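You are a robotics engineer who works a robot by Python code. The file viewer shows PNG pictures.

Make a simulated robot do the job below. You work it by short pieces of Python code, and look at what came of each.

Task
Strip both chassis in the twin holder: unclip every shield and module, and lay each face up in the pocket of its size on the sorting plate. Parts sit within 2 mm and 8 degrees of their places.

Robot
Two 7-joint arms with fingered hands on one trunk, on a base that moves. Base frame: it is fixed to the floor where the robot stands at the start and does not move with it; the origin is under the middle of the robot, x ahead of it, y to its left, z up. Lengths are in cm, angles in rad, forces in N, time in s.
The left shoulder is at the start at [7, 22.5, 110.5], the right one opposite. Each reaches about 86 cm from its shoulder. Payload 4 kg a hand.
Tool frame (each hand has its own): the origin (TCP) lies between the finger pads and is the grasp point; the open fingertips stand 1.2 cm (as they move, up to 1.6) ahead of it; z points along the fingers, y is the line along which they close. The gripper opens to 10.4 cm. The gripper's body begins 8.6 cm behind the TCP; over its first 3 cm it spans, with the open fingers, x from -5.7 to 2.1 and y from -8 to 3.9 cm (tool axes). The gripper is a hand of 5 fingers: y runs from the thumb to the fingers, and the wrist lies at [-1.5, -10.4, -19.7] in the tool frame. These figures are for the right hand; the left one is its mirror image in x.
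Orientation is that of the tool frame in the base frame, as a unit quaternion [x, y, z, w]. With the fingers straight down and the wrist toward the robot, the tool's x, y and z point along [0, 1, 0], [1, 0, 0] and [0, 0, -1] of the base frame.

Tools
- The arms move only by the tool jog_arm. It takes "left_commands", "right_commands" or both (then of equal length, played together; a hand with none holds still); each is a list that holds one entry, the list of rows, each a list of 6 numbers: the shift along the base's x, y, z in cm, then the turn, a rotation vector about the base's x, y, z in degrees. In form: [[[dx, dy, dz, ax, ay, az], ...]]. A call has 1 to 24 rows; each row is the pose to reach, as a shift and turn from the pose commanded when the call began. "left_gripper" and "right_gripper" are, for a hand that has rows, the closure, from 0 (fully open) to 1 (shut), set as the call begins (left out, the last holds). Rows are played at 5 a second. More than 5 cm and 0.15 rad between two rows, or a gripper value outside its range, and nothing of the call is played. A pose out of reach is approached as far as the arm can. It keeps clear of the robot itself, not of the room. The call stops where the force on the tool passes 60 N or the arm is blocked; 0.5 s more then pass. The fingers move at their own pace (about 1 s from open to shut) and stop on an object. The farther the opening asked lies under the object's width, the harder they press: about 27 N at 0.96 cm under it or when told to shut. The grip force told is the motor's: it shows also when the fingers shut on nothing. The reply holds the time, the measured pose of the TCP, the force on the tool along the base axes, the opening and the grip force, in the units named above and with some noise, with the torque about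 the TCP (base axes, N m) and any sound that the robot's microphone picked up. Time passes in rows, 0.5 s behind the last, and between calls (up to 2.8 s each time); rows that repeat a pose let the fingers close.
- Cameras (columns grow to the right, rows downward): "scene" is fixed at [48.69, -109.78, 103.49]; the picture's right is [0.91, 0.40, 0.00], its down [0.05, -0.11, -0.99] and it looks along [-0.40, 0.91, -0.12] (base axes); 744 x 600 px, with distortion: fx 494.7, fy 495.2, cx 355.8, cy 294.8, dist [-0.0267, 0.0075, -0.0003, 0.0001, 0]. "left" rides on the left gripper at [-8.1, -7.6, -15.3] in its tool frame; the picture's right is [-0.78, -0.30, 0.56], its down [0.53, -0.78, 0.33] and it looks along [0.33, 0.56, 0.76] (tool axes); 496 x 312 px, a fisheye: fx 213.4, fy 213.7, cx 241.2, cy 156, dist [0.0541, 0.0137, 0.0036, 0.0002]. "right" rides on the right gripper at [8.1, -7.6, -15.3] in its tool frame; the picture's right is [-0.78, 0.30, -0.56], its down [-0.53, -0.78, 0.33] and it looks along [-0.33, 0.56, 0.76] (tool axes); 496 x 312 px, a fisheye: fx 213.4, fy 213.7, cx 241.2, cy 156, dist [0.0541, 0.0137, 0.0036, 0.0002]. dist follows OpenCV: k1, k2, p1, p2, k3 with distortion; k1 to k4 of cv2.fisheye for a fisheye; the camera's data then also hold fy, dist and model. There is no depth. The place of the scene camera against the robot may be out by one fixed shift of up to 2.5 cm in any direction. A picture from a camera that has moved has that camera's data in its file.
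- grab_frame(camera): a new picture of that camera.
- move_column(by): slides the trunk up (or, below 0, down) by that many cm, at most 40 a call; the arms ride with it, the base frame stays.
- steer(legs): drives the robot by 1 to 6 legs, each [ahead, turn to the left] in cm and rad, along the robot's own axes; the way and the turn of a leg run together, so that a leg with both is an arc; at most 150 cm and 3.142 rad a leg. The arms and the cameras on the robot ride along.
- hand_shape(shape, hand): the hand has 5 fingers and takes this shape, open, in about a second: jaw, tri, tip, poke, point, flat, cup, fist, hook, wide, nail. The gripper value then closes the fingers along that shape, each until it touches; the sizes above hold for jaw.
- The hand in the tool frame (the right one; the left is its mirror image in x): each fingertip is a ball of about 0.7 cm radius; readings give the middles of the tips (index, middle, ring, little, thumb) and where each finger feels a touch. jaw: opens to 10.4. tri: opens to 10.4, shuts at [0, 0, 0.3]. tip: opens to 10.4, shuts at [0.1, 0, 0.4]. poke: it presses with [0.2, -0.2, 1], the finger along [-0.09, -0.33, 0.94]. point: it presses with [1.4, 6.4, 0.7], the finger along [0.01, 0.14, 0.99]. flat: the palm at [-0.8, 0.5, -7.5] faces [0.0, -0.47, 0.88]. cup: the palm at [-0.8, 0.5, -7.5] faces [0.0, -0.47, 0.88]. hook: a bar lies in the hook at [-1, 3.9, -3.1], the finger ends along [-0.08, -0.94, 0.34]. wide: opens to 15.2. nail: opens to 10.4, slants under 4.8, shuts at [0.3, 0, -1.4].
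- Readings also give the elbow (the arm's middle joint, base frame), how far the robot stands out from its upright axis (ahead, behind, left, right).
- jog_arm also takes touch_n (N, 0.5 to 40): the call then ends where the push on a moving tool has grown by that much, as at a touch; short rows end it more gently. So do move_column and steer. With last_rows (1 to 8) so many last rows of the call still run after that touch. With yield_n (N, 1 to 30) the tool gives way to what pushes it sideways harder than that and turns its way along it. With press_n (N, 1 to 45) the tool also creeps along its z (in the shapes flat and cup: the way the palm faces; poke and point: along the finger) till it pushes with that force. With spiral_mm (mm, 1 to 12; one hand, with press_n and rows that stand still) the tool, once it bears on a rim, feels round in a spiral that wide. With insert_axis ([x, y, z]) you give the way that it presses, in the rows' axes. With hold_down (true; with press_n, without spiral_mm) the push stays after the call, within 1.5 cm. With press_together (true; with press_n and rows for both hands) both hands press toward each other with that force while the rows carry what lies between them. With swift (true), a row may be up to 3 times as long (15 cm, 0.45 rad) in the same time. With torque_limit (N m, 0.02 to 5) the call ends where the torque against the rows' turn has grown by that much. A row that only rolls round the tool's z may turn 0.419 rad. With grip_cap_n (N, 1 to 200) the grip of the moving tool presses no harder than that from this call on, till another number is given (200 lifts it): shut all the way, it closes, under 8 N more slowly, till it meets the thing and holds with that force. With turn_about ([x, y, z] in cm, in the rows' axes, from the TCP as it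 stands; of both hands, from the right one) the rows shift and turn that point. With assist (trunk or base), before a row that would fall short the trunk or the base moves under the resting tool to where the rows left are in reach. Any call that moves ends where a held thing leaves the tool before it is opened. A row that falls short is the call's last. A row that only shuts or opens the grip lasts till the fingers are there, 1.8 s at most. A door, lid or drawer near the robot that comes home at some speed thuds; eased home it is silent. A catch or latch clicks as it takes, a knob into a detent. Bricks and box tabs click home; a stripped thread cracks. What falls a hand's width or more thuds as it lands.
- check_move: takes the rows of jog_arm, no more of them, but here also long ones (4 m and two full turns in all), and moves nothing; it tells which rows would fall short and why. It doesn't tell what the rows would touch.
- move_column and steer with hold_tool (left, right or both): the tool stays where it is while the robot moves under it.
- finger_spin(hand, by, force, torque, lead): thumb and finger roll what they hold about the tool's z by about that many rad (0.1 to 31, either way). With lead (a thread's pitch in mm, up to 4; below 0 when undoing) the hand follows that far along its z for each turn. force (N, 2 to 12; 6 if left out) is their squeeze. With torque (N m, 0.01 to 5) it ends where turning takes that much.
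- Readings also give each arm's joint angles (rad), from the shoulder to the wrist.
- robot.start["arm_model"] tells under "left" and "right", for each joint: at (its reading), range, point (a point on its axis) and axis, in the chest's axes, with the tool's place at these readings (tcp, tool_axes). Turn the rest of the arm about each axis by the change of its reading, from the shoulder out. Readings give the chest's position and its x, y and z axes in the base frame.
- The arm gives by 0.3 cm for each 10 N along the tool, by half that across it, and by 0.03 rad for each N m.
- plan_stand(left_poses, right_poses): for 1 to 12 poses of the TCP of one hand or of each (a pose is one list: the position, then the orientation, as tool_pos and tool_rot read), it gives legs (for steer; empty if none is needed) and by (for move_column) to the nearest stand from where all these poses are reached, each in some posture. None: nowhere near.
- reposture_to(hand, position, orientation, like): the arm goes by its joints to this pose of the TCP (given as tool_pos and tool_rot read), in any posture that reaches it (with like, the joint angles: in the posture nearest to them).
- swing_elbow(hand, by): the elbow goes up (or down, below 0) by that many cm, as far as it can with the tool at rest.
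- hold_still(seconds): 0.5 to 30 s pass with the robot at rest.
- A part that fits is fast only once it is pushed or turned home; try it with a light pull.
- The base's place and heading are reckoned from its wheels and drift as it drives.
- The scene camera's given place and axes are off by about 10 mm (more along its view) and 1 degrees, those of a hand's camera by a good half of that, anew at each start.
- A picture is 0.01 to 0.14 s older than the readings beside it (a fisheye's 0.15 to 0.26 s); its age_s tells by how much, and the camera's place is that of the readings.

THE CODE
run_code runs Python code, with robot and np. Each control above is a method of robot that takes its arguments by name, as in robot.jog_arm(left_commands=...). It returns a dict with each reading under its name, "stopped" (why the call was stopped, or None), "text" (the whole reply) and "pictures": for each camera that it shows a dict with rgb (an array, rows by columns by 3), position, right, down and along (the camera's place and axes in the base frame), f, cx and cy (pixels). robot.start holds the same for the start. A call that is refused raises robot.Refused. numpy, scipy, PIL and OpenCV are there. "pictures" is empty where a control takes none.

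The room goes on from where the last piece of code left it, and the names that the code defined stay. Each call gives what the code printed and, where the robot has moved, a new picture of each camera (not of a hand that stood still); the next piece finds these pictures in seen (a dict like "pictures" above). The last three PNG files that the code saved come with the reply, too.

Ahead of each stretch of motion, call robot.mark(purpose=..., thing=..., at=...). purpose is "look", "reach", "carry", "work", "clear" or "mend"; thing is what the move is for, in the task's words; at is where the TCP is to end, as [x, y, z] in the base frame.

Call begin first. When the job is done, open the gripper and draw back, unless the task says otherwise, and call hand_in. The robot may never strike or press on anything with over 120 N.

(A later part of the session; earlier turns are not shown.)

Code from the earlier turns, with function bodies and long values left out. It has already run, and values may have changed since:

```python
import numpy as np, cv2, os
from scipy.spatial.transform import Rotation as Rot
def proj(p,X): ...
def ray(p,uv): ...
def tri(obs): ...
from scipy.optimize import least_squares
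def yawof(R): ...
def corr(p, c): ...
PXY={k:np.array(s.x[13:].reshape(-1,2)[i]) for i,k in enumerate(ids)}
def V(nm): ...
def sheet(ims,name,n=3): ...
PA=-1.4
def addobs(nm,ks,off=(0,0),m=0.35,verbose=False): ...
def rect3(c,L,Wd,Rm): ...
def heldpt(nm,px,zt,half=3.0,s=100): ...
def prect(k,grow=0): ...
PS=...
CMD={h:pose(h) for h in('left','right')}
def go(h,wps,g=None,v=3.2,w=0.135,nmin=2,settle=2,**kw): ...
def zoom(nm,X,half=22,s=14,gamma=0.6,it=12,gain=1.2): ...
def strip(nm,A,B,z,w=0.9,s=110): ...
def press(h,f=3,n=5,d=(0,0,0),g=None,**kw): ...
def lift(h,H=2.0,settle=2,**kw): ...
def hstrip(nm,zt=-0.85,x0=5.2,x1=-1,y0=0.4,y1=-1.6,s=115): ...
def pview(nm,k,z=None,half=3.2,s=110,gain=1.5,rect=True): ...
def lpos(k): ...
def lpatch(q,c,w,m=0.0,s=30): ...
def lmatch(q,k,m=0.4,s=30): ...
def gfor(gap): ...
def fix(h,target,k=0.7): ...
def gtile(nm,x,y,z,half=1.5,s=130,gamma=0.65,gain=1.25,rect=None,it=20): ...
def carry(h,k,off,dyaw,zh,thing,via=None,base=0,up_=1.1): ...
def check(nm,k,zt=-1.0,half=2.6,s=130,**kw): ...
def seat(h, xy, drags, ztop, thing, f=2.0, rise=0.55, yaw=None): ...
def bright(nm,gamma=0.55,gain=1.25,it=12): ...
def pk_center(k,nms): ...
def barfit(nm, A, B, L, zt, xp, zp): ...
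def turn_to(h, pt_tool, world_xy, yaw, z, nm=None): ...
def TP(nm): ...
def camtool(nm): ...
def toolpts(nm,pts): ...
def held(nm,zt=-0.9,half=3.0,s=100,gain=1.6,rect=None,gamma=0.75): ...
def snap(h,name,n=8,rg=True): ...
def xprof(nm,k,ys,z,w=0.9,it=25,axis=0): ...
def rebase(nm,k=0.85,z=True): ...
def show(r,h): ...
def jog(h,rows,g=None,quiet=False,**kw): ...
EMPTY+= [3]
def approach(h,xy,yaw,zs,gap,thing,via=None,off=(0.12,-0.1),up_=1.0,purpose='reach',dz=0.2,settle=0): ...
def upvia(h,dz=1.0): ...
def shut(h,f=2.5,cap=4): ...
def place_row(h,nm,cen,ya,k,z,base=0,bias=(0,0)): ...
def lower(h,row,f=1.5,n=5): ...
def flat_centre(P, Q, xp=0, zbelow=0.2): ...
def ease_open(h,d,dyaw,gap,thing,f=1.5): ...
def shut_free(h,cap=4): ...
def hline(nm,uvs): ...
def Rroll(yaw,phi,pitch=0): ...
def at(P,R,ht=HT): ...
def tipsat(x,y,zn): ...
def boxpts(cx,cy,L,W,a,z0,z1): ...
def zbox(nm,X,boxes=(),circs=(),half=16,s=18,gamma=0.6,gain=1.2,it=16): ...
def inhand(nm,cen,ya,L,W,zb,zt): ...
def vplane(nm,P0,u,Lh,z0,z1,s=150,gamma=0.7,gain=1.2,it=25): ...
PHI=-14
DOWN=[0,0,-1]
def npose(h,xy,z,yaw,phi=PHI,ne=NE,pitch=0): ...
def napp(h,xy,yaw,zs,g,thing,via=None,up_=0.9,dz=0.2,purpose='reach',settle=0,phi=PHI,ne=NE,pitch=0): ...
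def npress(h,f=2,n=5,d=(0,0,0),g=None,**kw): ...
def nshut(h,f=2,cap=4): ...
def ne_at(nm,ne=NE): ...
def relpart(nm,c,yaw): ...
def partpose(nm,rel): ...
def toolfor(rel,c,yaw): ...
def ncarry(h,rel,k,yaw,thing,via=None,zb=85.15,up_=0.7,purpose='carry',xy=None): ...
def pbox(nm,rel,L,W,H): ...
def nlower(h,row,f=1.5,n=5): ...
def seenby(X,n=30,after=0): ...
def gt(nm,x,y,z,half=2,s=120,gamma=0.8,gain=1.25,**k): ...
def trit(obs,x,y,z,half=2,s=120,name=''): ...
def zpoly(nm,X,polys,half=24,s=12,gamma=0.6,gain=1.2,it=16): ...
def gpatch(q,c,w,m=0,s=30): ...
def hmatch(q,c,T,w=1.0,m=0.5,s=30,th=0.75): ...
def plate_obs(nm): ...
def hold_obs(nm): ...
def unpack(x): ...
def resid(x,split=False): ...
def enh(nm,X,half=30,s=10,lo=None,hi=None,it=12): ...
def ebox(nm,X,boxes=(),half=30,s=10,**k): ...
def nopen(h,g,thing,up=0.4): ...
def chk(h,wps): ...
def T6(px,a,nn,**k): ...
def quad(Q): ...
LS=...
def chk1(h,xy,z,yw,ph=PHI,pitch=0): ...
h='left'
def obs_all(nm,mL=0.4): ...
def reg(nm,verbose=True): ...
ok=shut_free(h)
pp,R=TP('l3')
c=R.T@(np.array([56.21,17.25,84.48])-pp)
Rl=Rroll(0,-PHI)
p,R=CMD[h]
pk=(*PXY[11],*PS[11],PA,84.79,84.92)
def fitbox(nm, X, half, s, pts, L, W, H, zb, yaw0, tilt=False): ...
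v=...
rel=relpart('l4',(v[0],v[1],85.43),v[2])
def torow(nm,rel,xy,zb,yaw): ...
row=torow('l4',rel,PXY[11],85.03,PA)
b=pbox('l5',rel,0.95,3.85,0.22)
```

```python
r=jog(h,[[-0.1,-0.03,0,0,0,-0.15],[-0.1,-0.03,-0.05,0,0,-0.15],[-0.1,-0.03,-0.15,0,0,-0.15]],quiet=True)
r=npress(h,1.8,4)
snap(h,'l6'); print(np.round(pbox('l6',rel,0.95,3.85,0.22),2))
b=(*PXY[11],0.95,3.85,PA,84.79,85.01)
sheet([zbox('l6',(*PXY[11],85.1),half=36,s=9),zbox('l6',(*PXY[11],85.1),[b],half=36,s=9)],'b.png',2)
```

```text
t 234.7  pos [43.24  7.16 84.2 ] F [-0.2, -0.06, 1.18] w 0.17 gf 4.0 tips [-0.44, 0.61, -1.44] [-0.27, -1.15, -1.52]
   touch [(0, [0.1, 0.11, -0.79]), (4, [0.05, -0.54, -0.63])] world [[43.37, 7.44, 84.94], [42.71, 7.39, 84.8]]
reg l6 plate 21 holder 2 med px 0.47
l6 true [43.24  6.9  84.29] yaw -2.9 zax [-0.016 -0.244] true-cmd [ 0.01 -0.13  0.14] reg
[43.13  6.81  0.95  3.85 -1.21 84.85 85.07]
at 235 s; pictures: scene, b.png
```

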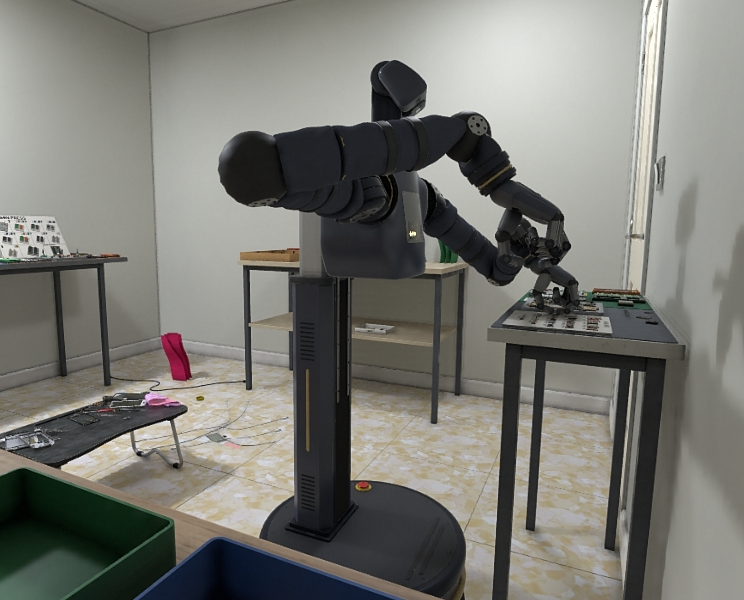

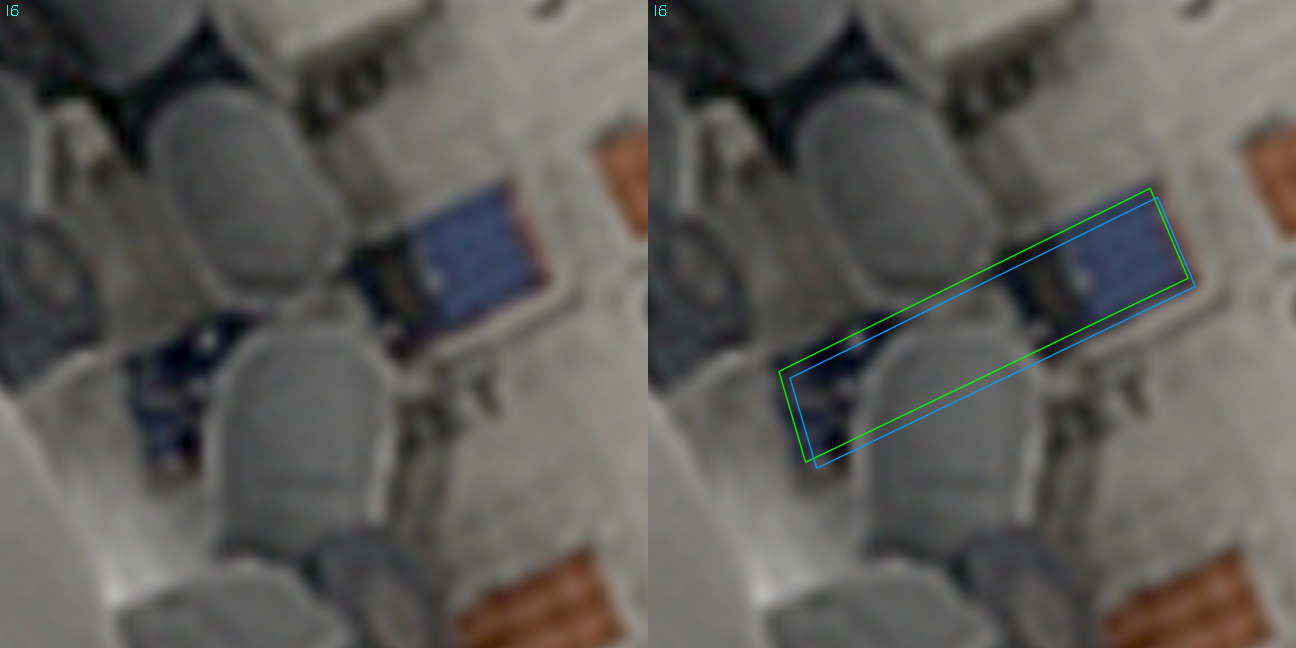

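```python
jog(h,[[0,-0.05,0,0,0,0]]*3,press_n=1.8,insert_axis=DOWN)
r=nopen(h,gfor(2.0),'socket module',0.6)
snap(h,'l7')
sheet([zbox('l7',(*PXY[11],85.1),half=36,s=9),zbox('l7',(*PXY[11],85.1),[b],half=36,s=9)],'b.png',2)
```

```text
t 235.6  pos [43.24  7.15 84.2 ] F [-0.17, 0.2, 2.12] w 0.17 gf 4.0 tips [-0.44, 0.61, -1.44] [-0.26, -1.18, -1.53]
   touch [(0, [0.08, 0.08, -0.83]), (4, [0.08, -0.58, -0.67])] world [[43.33, 7.43, 84.99], [42.67, 7.42, 84.83]]
t 237.8  pos [43.3   7.18 84.85] F [-0.7, -0.4, 0.2] w 1.7 gf 0.0 tips [-0.28, 1.61, -1.33] [-0.31, -1.7, -1.48]
reg l7 plate 20 holder 1 med px 0.4
l7 true [43.17  6.83 84.78] yaw -2.9 zax [-0.017 -0.244] true-cmd [-0.06 -0.14  0.03] reg
at 238 s; pictures: scene, left, b.png
```

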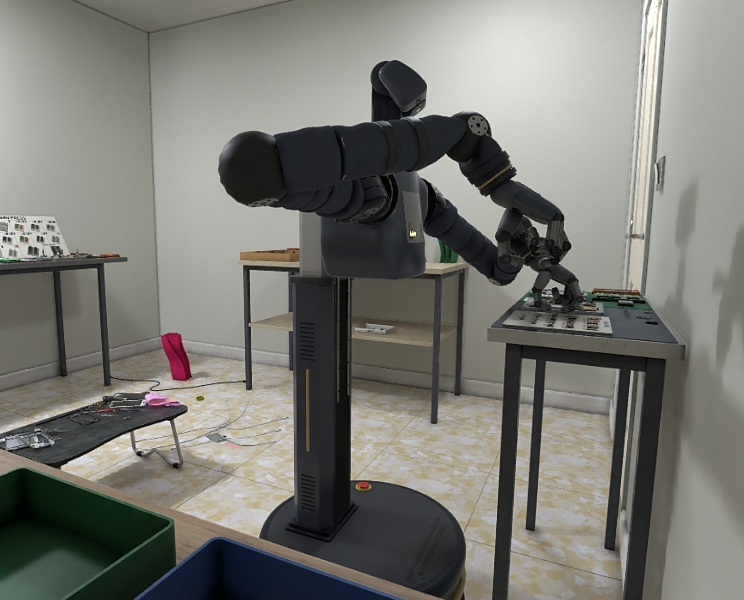

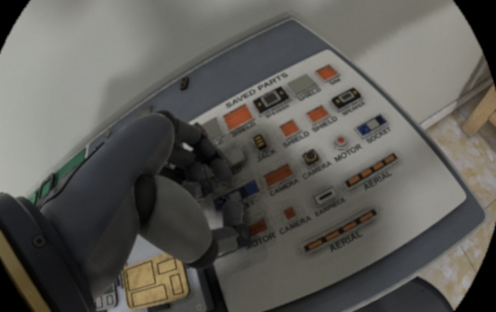

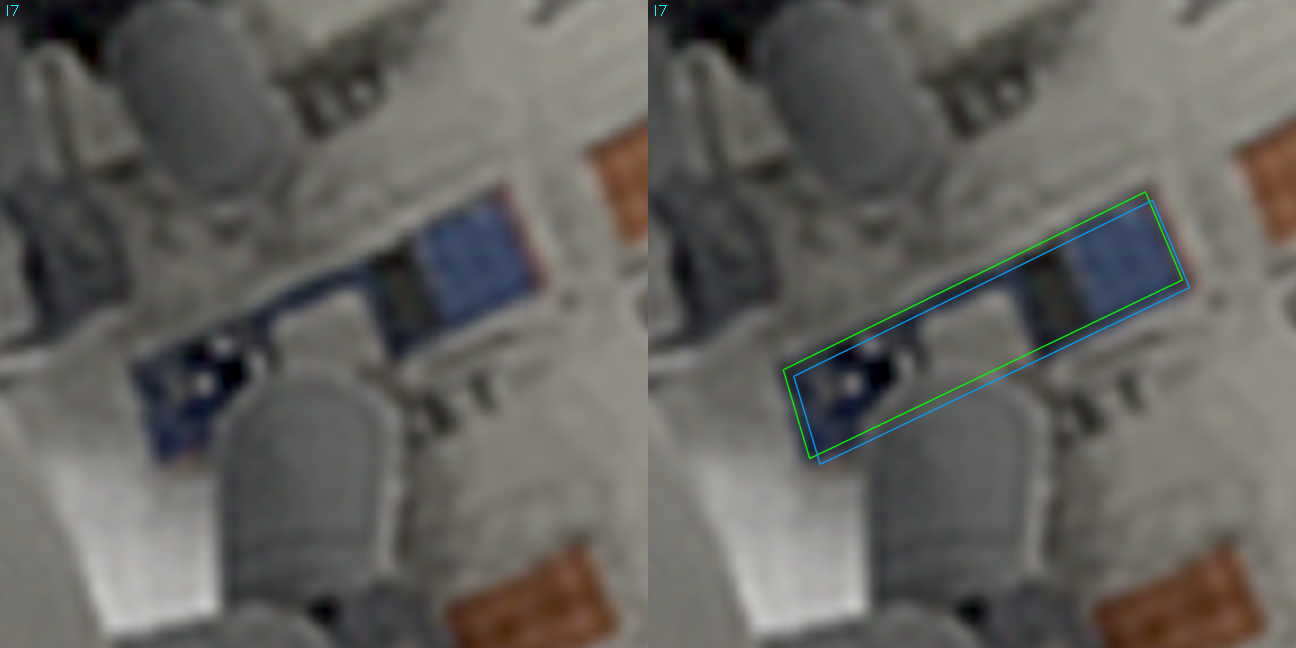

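```python
EMPTY.remove(11)
rebase('l7')
def nseat(h,xy,drags,ztop,thing,f=1.8,yaw=None,via=None,purpose='work',phi=PHI,rise=0.6,step=0.1):
    yaw=yawof(CMD[h][1]) if yaw is None else yaw
    tp,tR=npose(h,xy,ztop+0.18+0.15,yaw,phi,ne=(0.2,-0.15,-0.77))
    robot.mark(purpose=purpose,thing=thing,at=[float(x) for x in tp-[0,0,.15]])
    go(h,(via or [])+[(tp+[0,0,rise],tR),(tp,tR,0.4)],g=1.0,settle=0,nmin=3,quiet=True)
    rows=[[0,0,0,0,0,0]]*4; cur=np.zeros(2)
    for d in drags:
        d=np.array(d,float); n=int(np.ceil(np.linalg.norm(d)/step))
        for i in range(n): cur=cur+d/n; rows.append([cur[0],cur[1],0,0,0,0])
    rows+=[rows[-1]]*2
    return jog(h,rows,press_n=f,insert_axis=DOWN)
r=nseat(h,(46.35,5.6),[(0.36,0.14)],85.16,'shield',purpose='mend',via=[upvia(h,0.4)])
snap(h,'l8'); print(ne_at('l8'))
b=(*PXY[6],1.32,3.7,PA,84.79,85.04)
sheet([ebox('l8',(*PXY[6],85.1),half=36,s=9),ebox('l8',(*PXY[6],85.1),[b],half=36,s=9)],'b.png',2); print(PS[6])
```

```text
t 241.4  pos [46.95  6.05 84.43] F [-0.37, -0.35, 1.95] w 0.0 gf 4.6 tips [-0.39, 0.31, -1.4] [-0.29, -0.73, -1.53]
reg l8 plate 21 holder 1 med px 0.39
l8 true [46.9   5.67 84.32] yaw -3.3 zax [-0.014 -0.238] true-cmd [ 0.04 -0.07 -0.06] reg
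[46.91  5.76 85.11]
(1.42, 3.8)
at 241 s; pictures: scene, left, b.png
```

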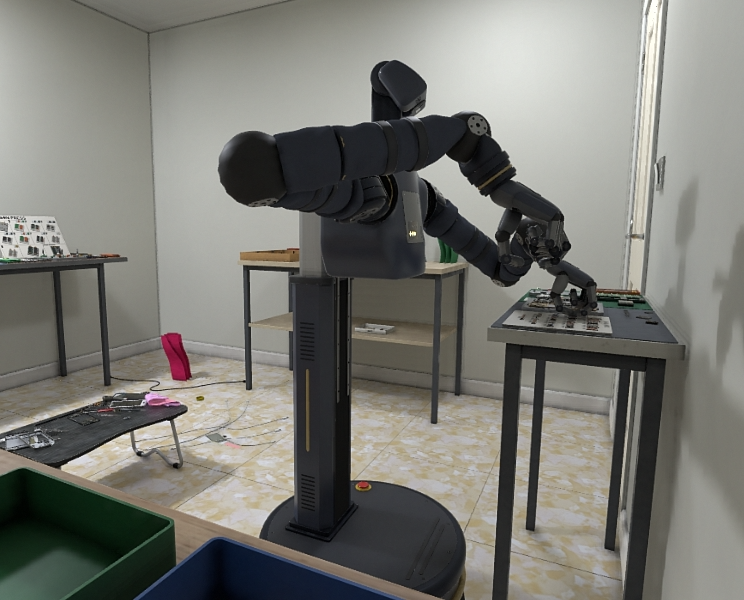

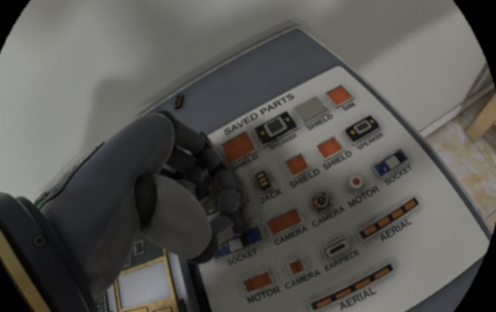

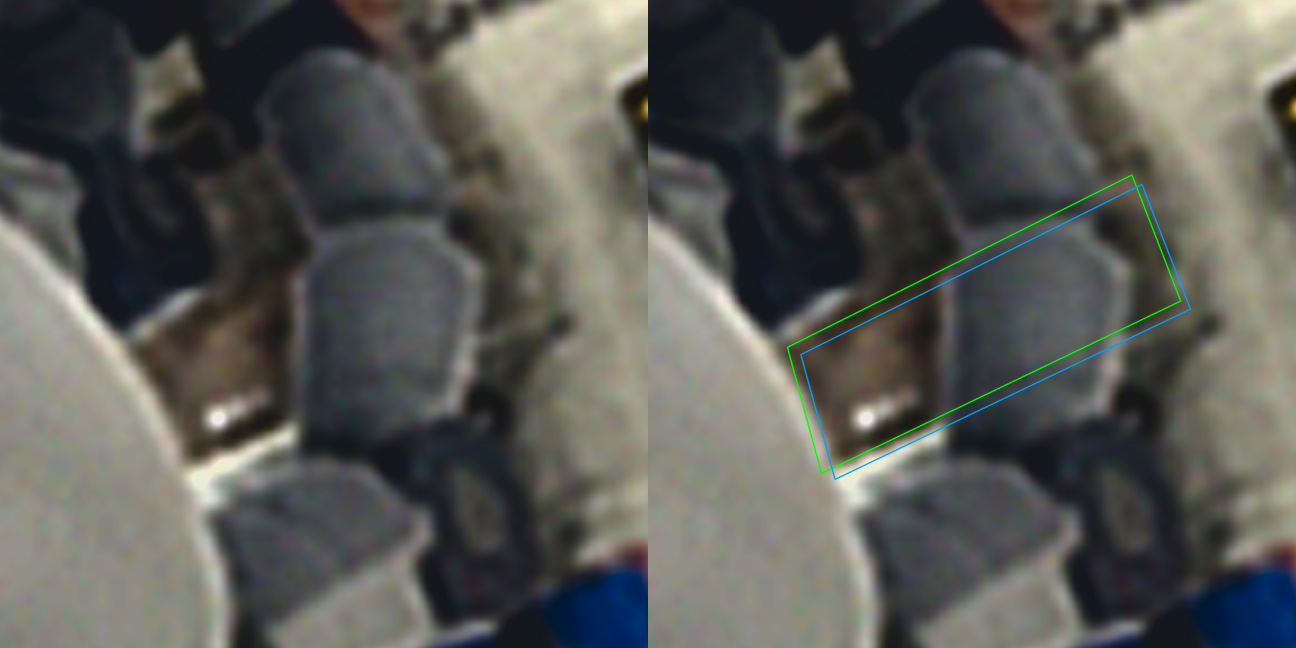

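```python
X=(50.75,24.65,85.9); nn=['l1','l2','l3','r9']
ims=[zbox(nm,X,half=10,s=15,gamma=.55,gain=1.4,it=25) for nm in nn]
for yw in (0,20,-20):
    ims+=[zbox(nm,X,[(50.75,24.66,.62,.62,yw,85.78,86.0)],half=10,s=15,gamma=.55,gain=1.4,it=25) for nm in nn]
sheet(ims,'a.png',4)
sheet([gtile('l1',50.6,25,85.9,half=1.5,s=160,gamma=.6,gain=1.35),gtile('l2',50.6,24.3,85.75,half=1.5,s=160,gamma=.6,gain=1.35),gtile('r9',50.6,24.3,85.75,half=1.5,s=160,gamma=.7,gain=1.3)],'b.png',3)
```

```text
at 241 s; pictures: a.png, b.png
```

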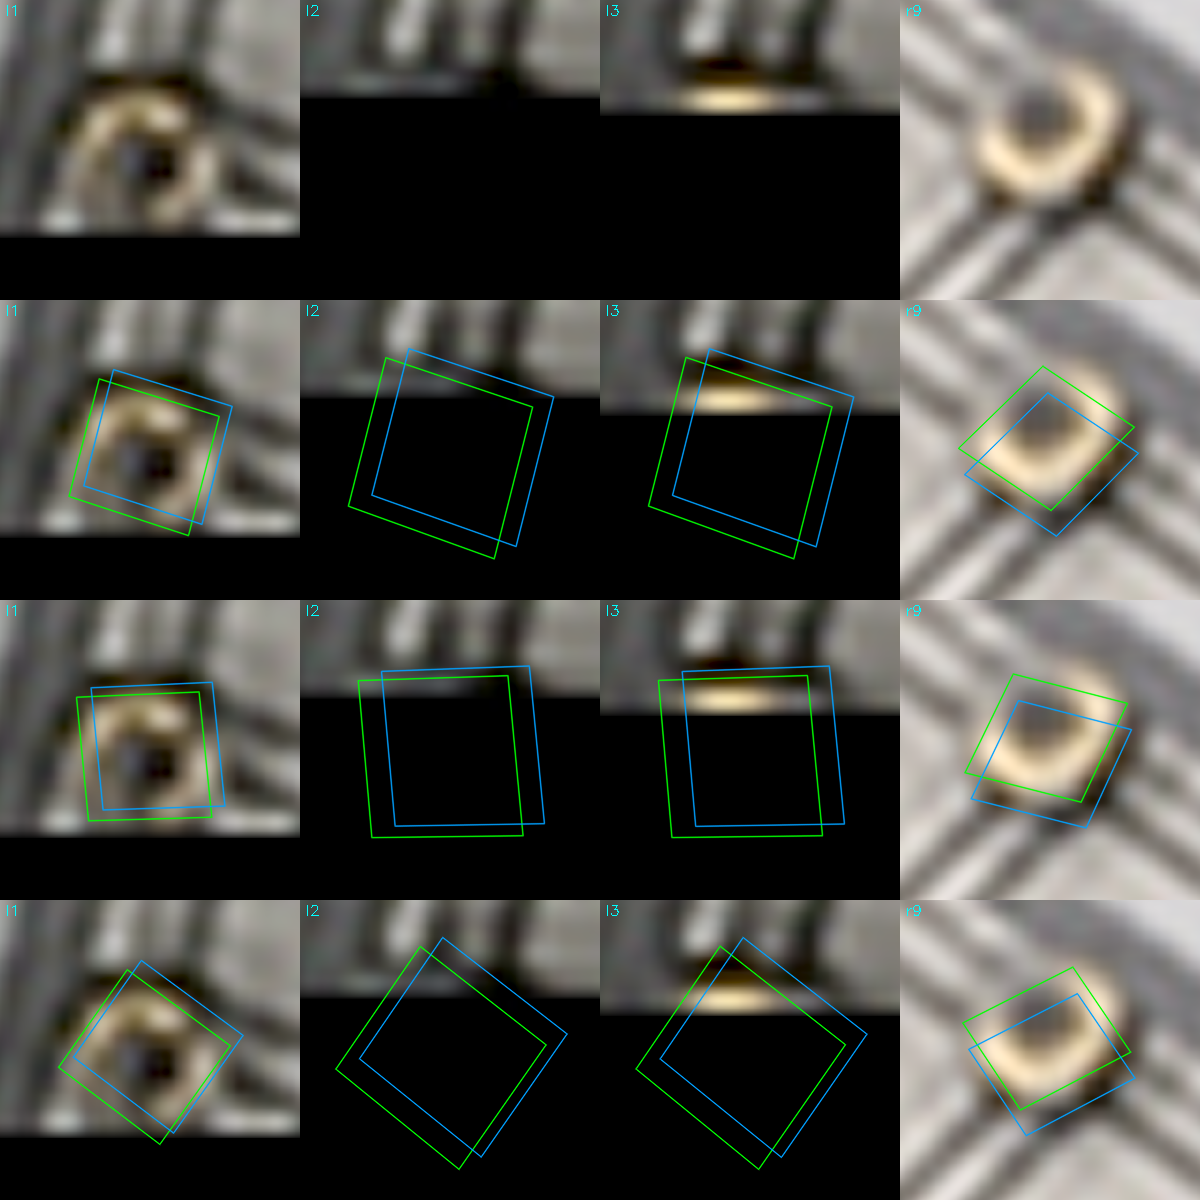

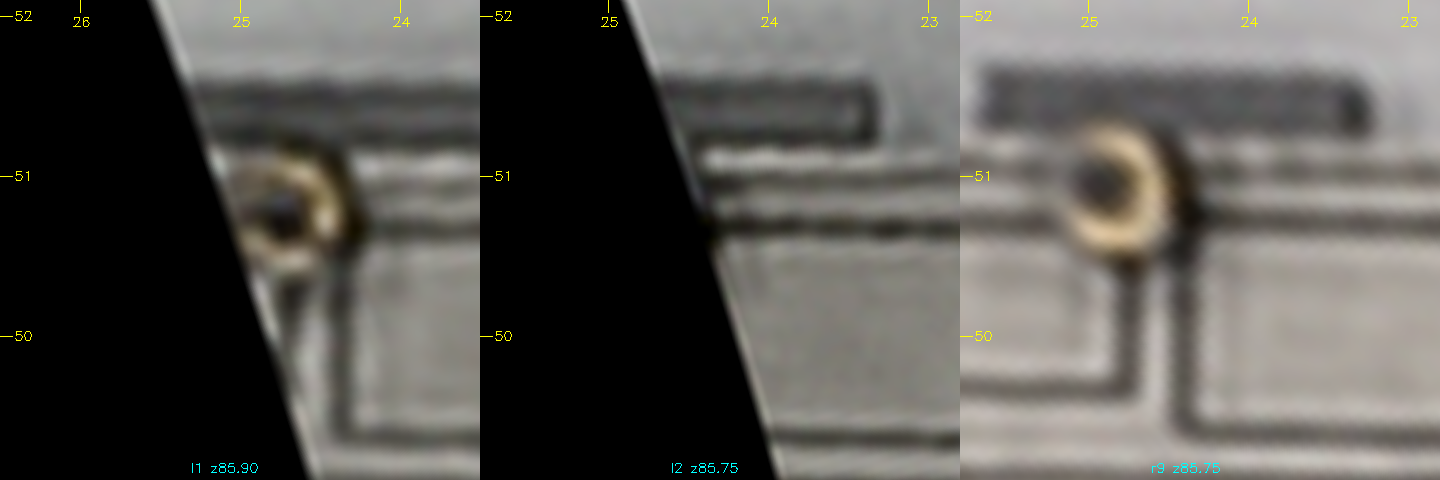

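```python
robot.mark(purpose='clear',thing='shield',at=[float(x) for x in CMD[h][0]+[0,0,.7]])
jog(h,[[0,0,0.7,0,0,0]],quiet=True)
rebase('l8',k=0.3,z=False)
p,R=CMD[h]
r=napp(h,(50.8,24.68),-82,85.8,gfor(1.25),'camera module',via=[(p+[0.5,2.5,1.6],R)],dz=0.45,up_=0.9,settle=2,phi=-7)
snap(h,'l9'); print(ne_at('l9')); show(r,h)
X=(50.78,24.65,85.9)
sheet([zbox('l9',X,half=20,s=15,gamma=.55,gain=1.4,it=25),zbox('l9',X,[(50.78,24.66,.64,.64,8,85.7,85.95)],half=20,s=15,gamma=.55,gain=1.4,it=25)],'a.png',2)
sheet([gtile('l9',46.7,6.6,85.05,half=2.5,s=96,gamma=.8,gain=1.2,rect=[prect(6)]),gtile('l9',43.1,6.8,85.0,half=2.5,s=96,gamma=.8,gain=1.2,rect=[prect(11)])],'b.png',2)
```

```text
reg l9 plate 20 holder 11 med px 0.28
l9 true [50.94 24.64 85.1 ] yaw -82.0 zax [-0.119 -0.017] true-cmd [ 0.14 -0.04 -0.36] reg
[50.93 24.64 85.89]
t 245.3  pos [50.86 24.92 85.2 ] F [-0.31, 0.35, -0.18] w 1.15 gf 0.0 tips [-0.27, 1.36, -1.42] [-0.36, -1.41, -1.53]
at 245 s; pictures: scene, left, a.png, b.png
```

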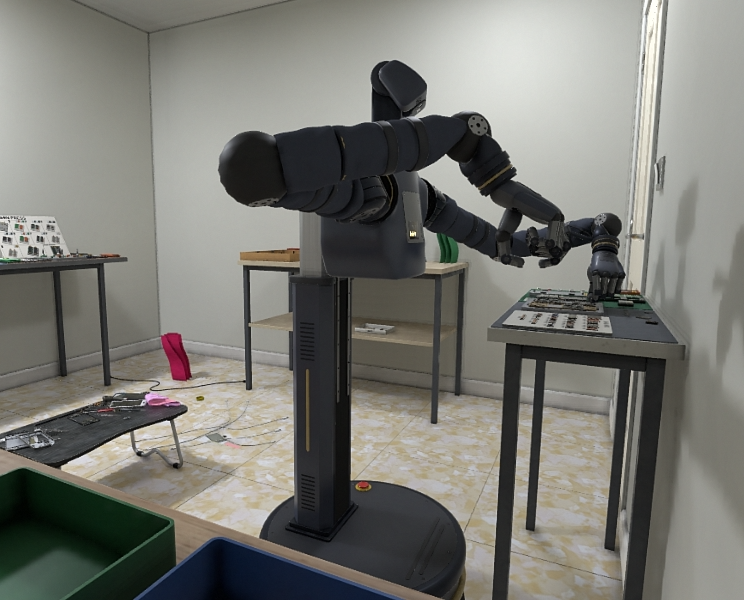

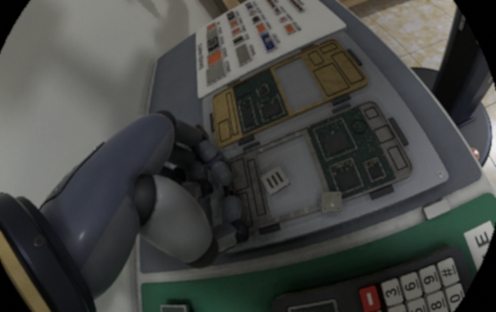

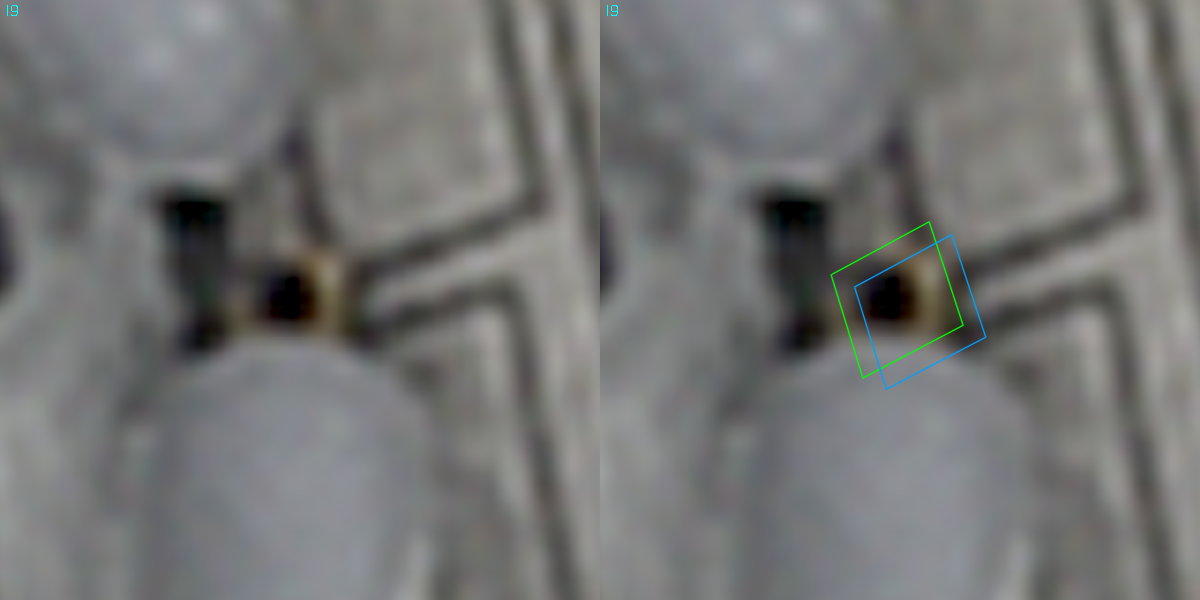

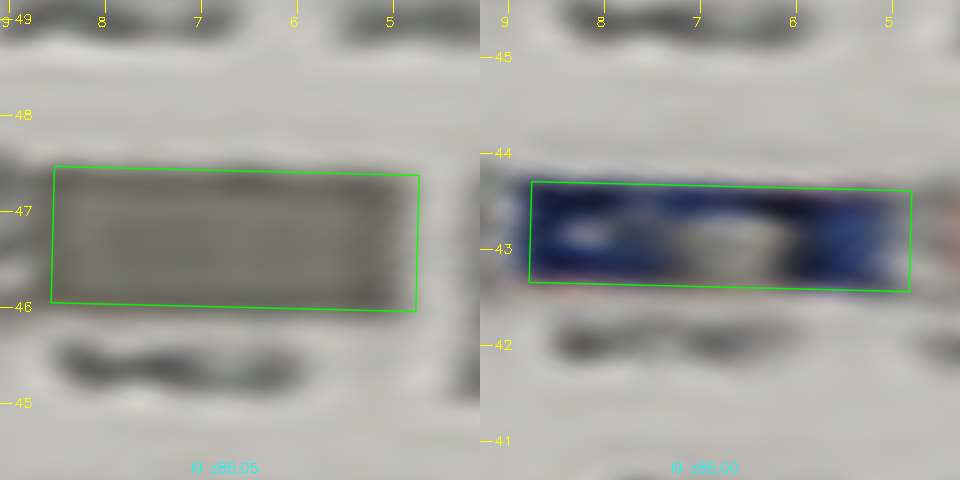

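```python
jog(h,[[-0.12,0.0,0,0,0,0]],quiet=True)
r=npress(h,1.5,5)
ok=nshut(h,1.5); print(ok)
snap(h,'l10'); print(ne_at('l10'))
sheet([zbox('l10',X,half=20,s=15,gamma=.55,gain=1.4,it=25),zbox('l10',X,[(50.78,24.66,.64,.64,8,85.7,85.95)],half=20,s=15,gamma=.55,gain=1.4,it=25)],'a.png',2)
```

```text
t 246.9  pos [50.74 24.94 85.08] F [-0.04, 0.04, 0.15] w 1.16 gf 0.0 tips [-0.27, 1.36, -1.42] [-0.36, -1.41, -1.53]
t 248.4  pos [50.75 24.92 85.1 ] F [-0.14, -0.54, 1.68] w 0.33 gf 3.8 tips [-0.39, 0.69, -1.43] [-0.24, -1.17, -1.48]
   touch [(0, [-0.02, 0.19, -0.9]), (4, [-0.15, -0.59, -1.03])] world [[50.86, 24.75, 86.0], [50.64, 25.5, 86.14]]
True
reg l10 plate 20 holder 13 med px 0.27
l10 true [50.77 24.6  84.91] yaw -82.0 zax [-0.118 -0.018] true-cmd [ 0.09 -0.08 -0.15] reg
[50.76 24.6  85.7 ]
at 248 s; pictures: scene, left, a.png
```

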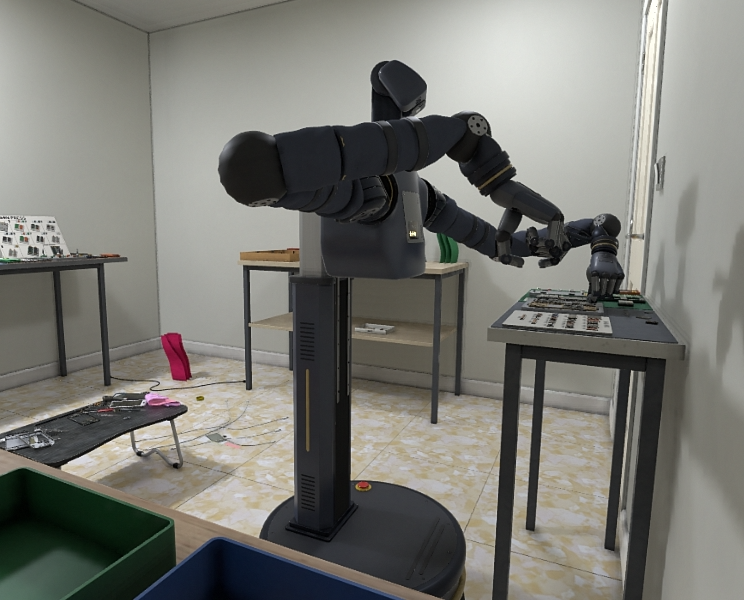

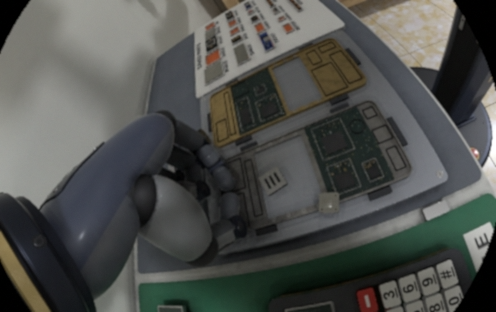

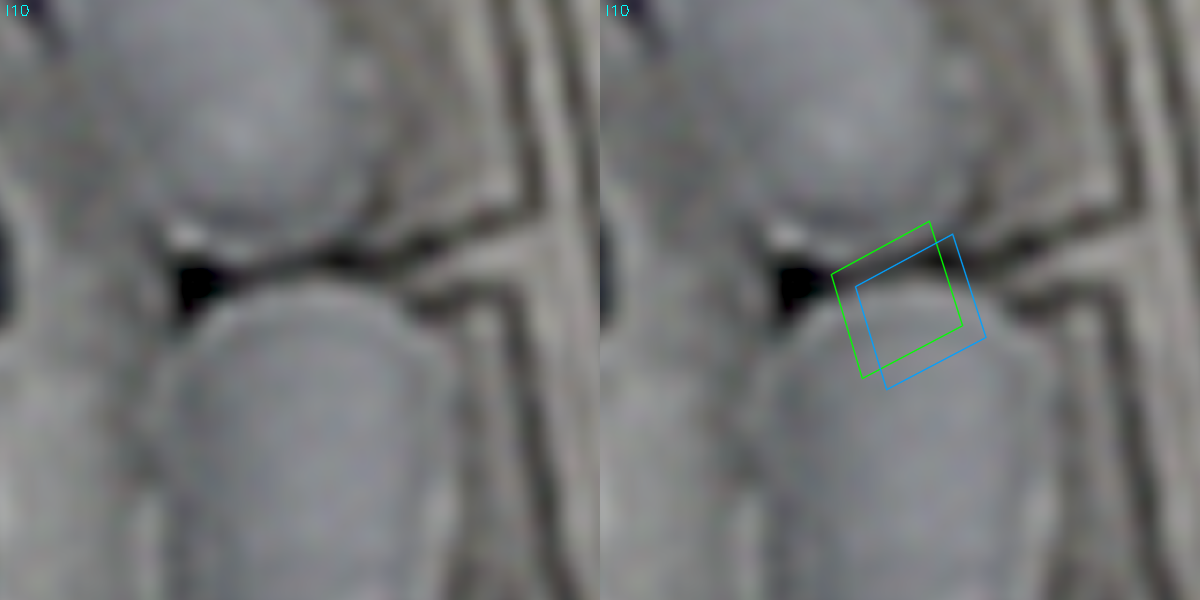

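```python
def zuv(nm,X,half,s,px): return proj(V(nm),np.array(X,float))+np.array(px)/s-half
o=[(V('l9'),zuv('l9',(50.78,24.65,85.9),20,15,(290,298))),(V('l1'),zuv('l1',(50.75,24.65,85.9),10,15,(148,162))),(V('r9'),zuv('r9',(50.75,24.65,85.9),10,15,(145,115)))]
for nm,px in (('r86',(325,235)),('r78',(310,235)),('r72',(240,220)),('r8',(268,288)),('r22',(255,245))):
    o.append((V(nm),proj(V(nm),np.array([51.2+1.2-px[1]/200,25.1+1.2-px[0]/200,85.8]))))
print(tri(o)); print(tri(o[:2])); print(tri(o[2:]))
for nm in ('l9','l10'): print(V(nm)['position'].round(1))
# the big camera for comparison: lens height over its base
o=[(V('r57'),zuv('r57',(47.75,-3.9,85.1),16,18,(325,270))),(V('r58'),zuv('r58',(47.75,-3.9,85.1),24,12,(302,283)))]
print(ray(*o[0]),ray(*o[1]))
sheet([gtile(nm,42.94,-0.03,85.3,half=1,s=160,gamma=.6,gain=1.3,rect=[prect(13)]) for nm in ['r81','r88','l4','l8','r73','l1']],'a.png',3)
sheet([held('l9',-1.2,half=1.5,s=160),held('l10',-1.0,half=1.5,s=160)],'b.png',2)
```

```text
(array([50.73516417, 24.66482508, 86.21365739]), [array([-0.8, -0.9]), array([-1.1,  0.4]), array([-0.4, -0.2]), array([-0. ,  0.2]), array([-0.2,  0.4]), array([-0.1,  0.4]), array([ 0.1, -0.3]), array([-0.2,  0.4])])
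(array([50.73777826, 24.67765716, 86.03914674]), [array([ 0.3, -0.2]), array([-0.4,  0. ])])
(array([50.73539814, 24.64984985, 86.24477093]), [array([-0.3, -0.3]), array([ 0.1, -0.1]), array([0. , 0.2]), array([-0. ,  0.2]), array([ 0.2, -0.5]), array([-0. ,  0.1])])
[ 43.7  31.2 100.2]
[ 43.5  31.1 100. ]
[ 0.34957204  0.51612256 -0.78195366] [ 0.38765618  0.53642783 -0.74952532]
at 248 s; pictures: a.png, b.png
```

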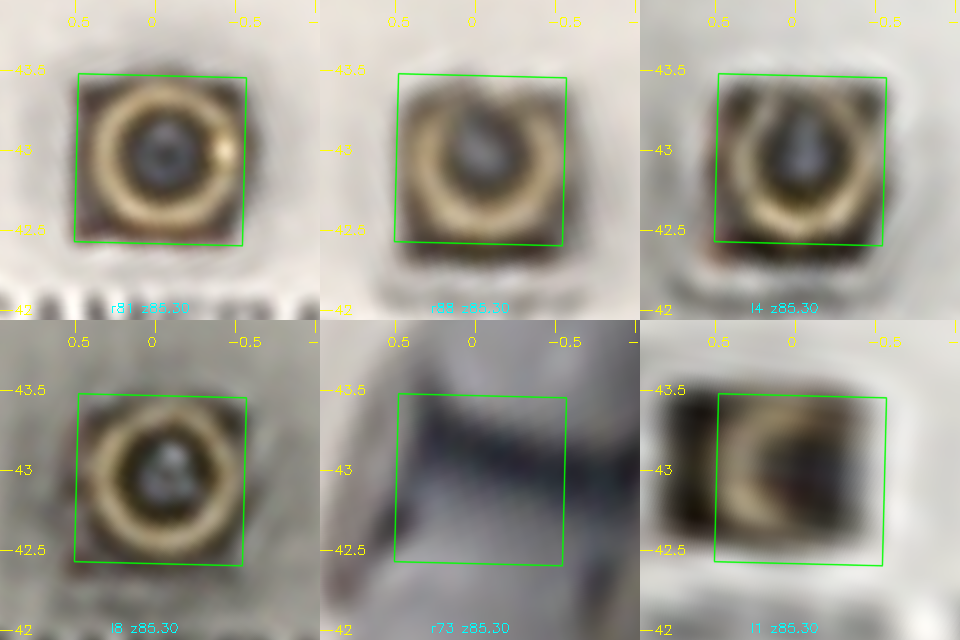

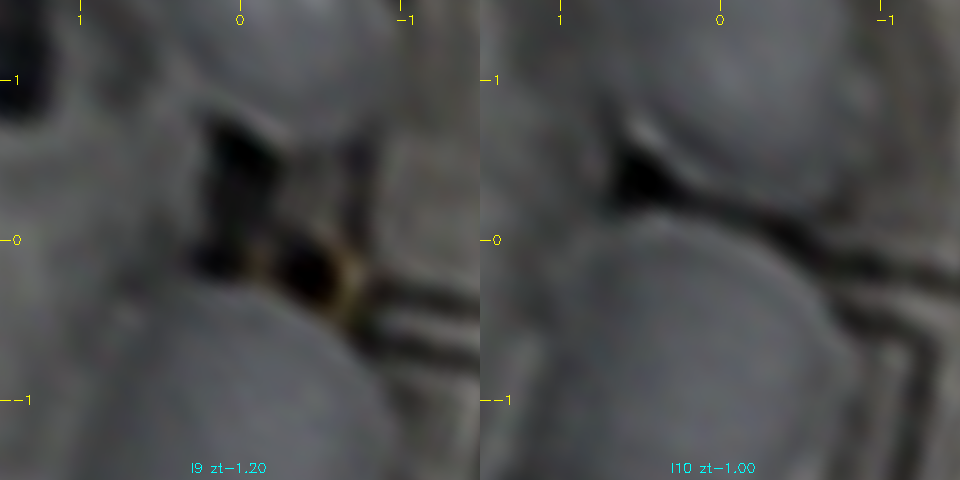

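```python
pp,R=TP('l10'); c=R.T@(np.array([50.75,24.79,85.62])-pp); print(c)
Rl=Rroll(0,10)
rel=(c, Rl.T@Rot.from_euler('z',88,degrees=True).as_matrix())
rebase('l10',k=0.3,z=False)
p,R=CMD[h]
r=ncarry(h,rel,17,PA,'camera module',via=[(p+[0,0,1.0],R,0.5),(p+[-1.5,-3,1.8],R)],zb=85.4,up_=1.0)
snap(h,'l11')
b=pbox('l11',rel,0.66,0.66,0.25); print(np.round(b,2))
pk=(*PXY[17],*PS[17],PA,84.79,84.92)
sheet([zbox('l11',(*PXY[17],85.1),half=20,s=15),zbox('l11',(*PXY[17],85.1),[b,pk],half=20,s=15)],'b.png',2)
```

```text
[-0.07855204 -0.18587667 -0.7086394 ]
t 251.3  pos [39.76  3.53 84.56] F [0.0, 0.23, -0.22] w 0.24 gf 4.3 tips [-0.44, 0.66, -1.31] [-0.24, -1.17, -1.48]
   touch [(0, [0.1, 0.17, -0.8]), (4, [0.02, -0.47, -0.88])] world [[40.0, 3.37, 85.33], [39.92, 4.01, 85.42]]
reg l11 plate 8 holder 0 med px 0.29
l11 true [39.8   3.26 84.63] yaw -89.1 zax [-0.172 -0.009] true-cmd [ 0.04 -0.03 -0.05] reg
[39.84  3.45  0.66  0.66 -1.14 85.35 85.6 ]
at 251 s; pictures: scene, left, b.png
```

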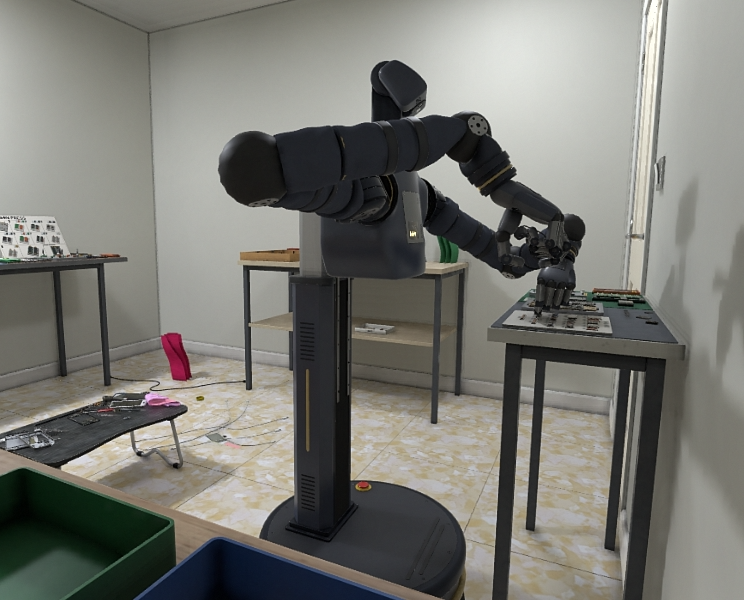

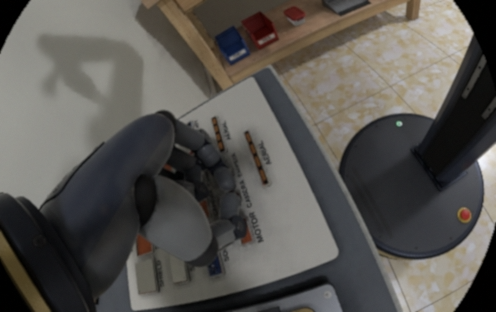

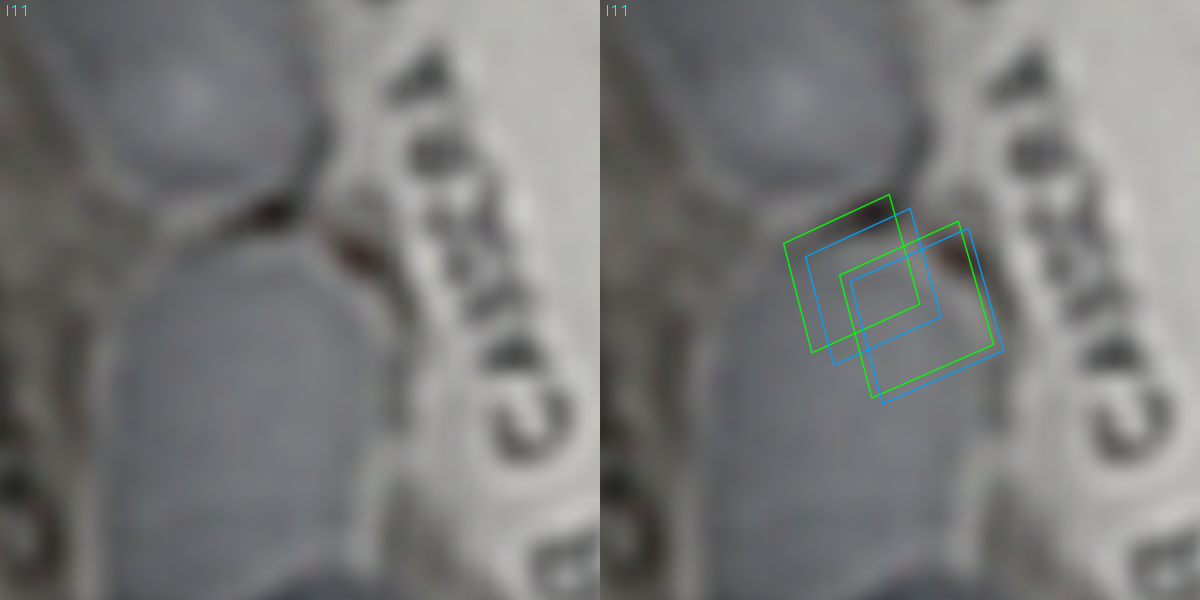

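```python
rel=relpart('l11',(39.86,3.46,85.35),-1.14)
row=torow('l11',rel,PXY[17],85.05,PA)
r=jog(h,[row*[1,1,.5,1,1,1],row,row,row])
snap(h,'l12')
b=pbox('l12',rel,0.66,0.66,0.25); print(np.round(b,2))
sheet([zbox('l12',(*PXY[17],85.1),half=20,s=15),zbox('l12',(*PXY[17],85.1),[b,pk],half=20,s=15)],'b.png',2)
```

```text
row [-0.06  0.02 -0.3  -0.   -0.   -0.26]
t 252.2  pos [39.7   3.61 84.3 ] F [0.17, -0.15, -0.27] w 0.24 gf 4.2 tips [-0.44, 0.66, -1.31] [-0.24, -1.17, -1.48]
   touch [(0, [0.0, 0.26, -0.8]), (4, [0.0, -0.56, -0.9])] world [[39.84, 3.35, 85.09], [39.85, 4.17, 85.19]]
reg l12 plate 8 holder 0 med px 0.37
l12 true [39.75  3.3  84.31] yaw -89.6 zax [-0.178 -0.003] true-cmd [ 0.05 -0.01 -0.08] reg
[39.82  3.49  0.66  0.66 -1.62 85.02 85.27]
at 252 s; pictures: scene, left, b.png
```

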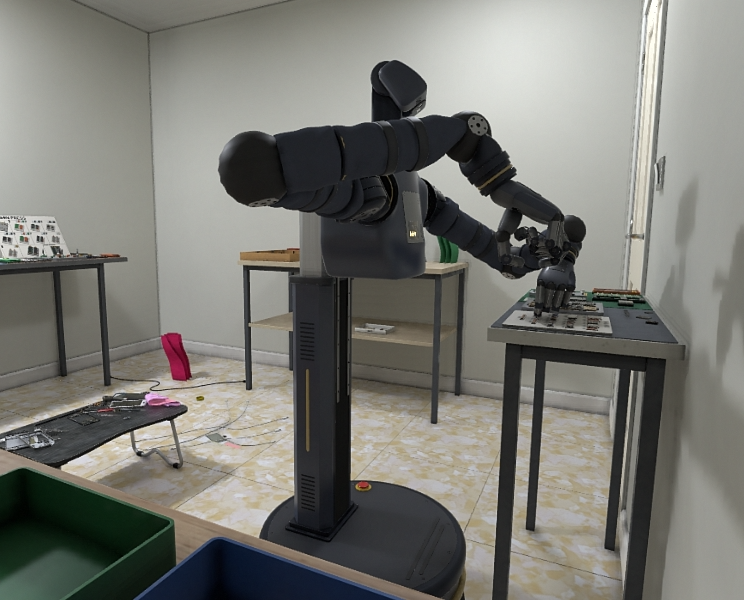

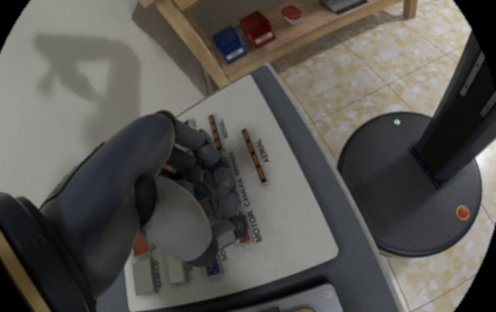

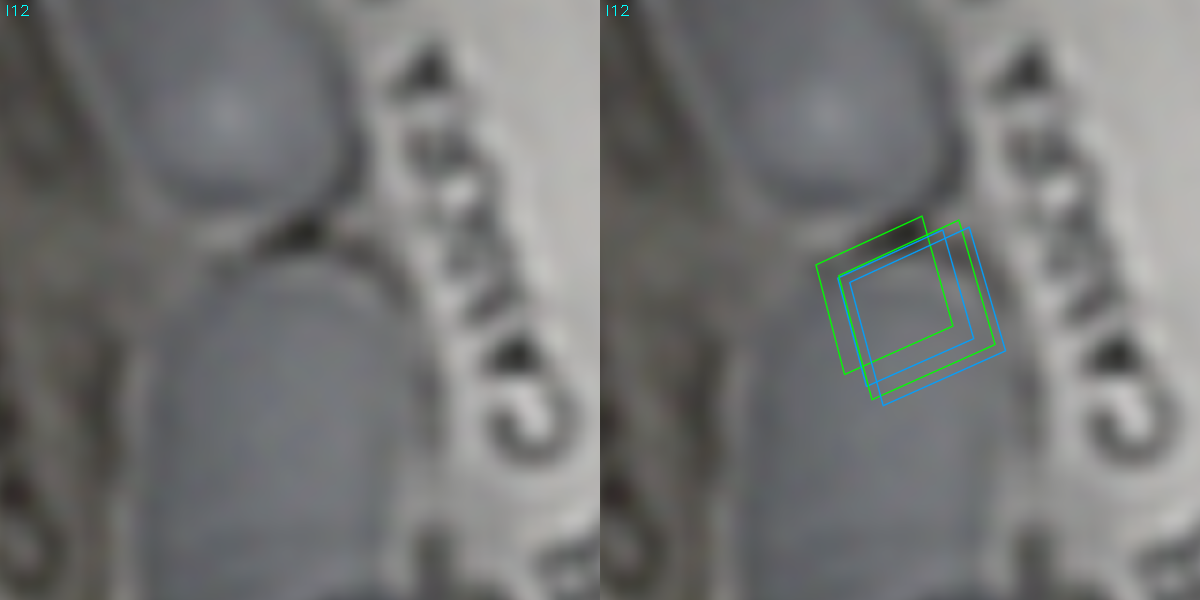

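```python
r=jog(h,[[-0.06,0,0,0,0,0],[-0.06,0,-0.08,0,0,0]],quiet=True)
r=npress(h,1.5,4)
snap(h,'l13'); print(np.round(pbox('l13',rel,0.66,0.66,0.25),2))
b=(*PXY[17],0.66,0.66,PA,84.79,85.04)
sheet([zbox('l13',(*PXY[17],85.1),half=20,s=15),zbox('l13',(*PXY[17],85.1),[b,pk],half=20,s=15)],'b.png',2)
```

```text
t 254.0  pos [39.71  3.62 84.03] F [-0.22, 0.11, 1.04] w 0.27 gf 3.9 tips [-0.44, 0.66, -1.31] [-0.24, -1.17, -1.48]
   touch [(0, [0.06, 0.19, -0.86]), (4, [0.09, -0.68, -0.74])] world [[39.92, 3.43, 84.87], [39.92, 4.3, 84.74]]
reg l13 plate 7 holder 0 med px 0.45
l13 true [39.67  3.37 84.26] yaw -89.4 zax [-0.178 -0.001] true-cmd [0.04 0.05 0.28] reg
[39.74  3.56  0.66  0.66 -1.43 84.98 85.23]
at 254 s; pictures: scene, b.png
```

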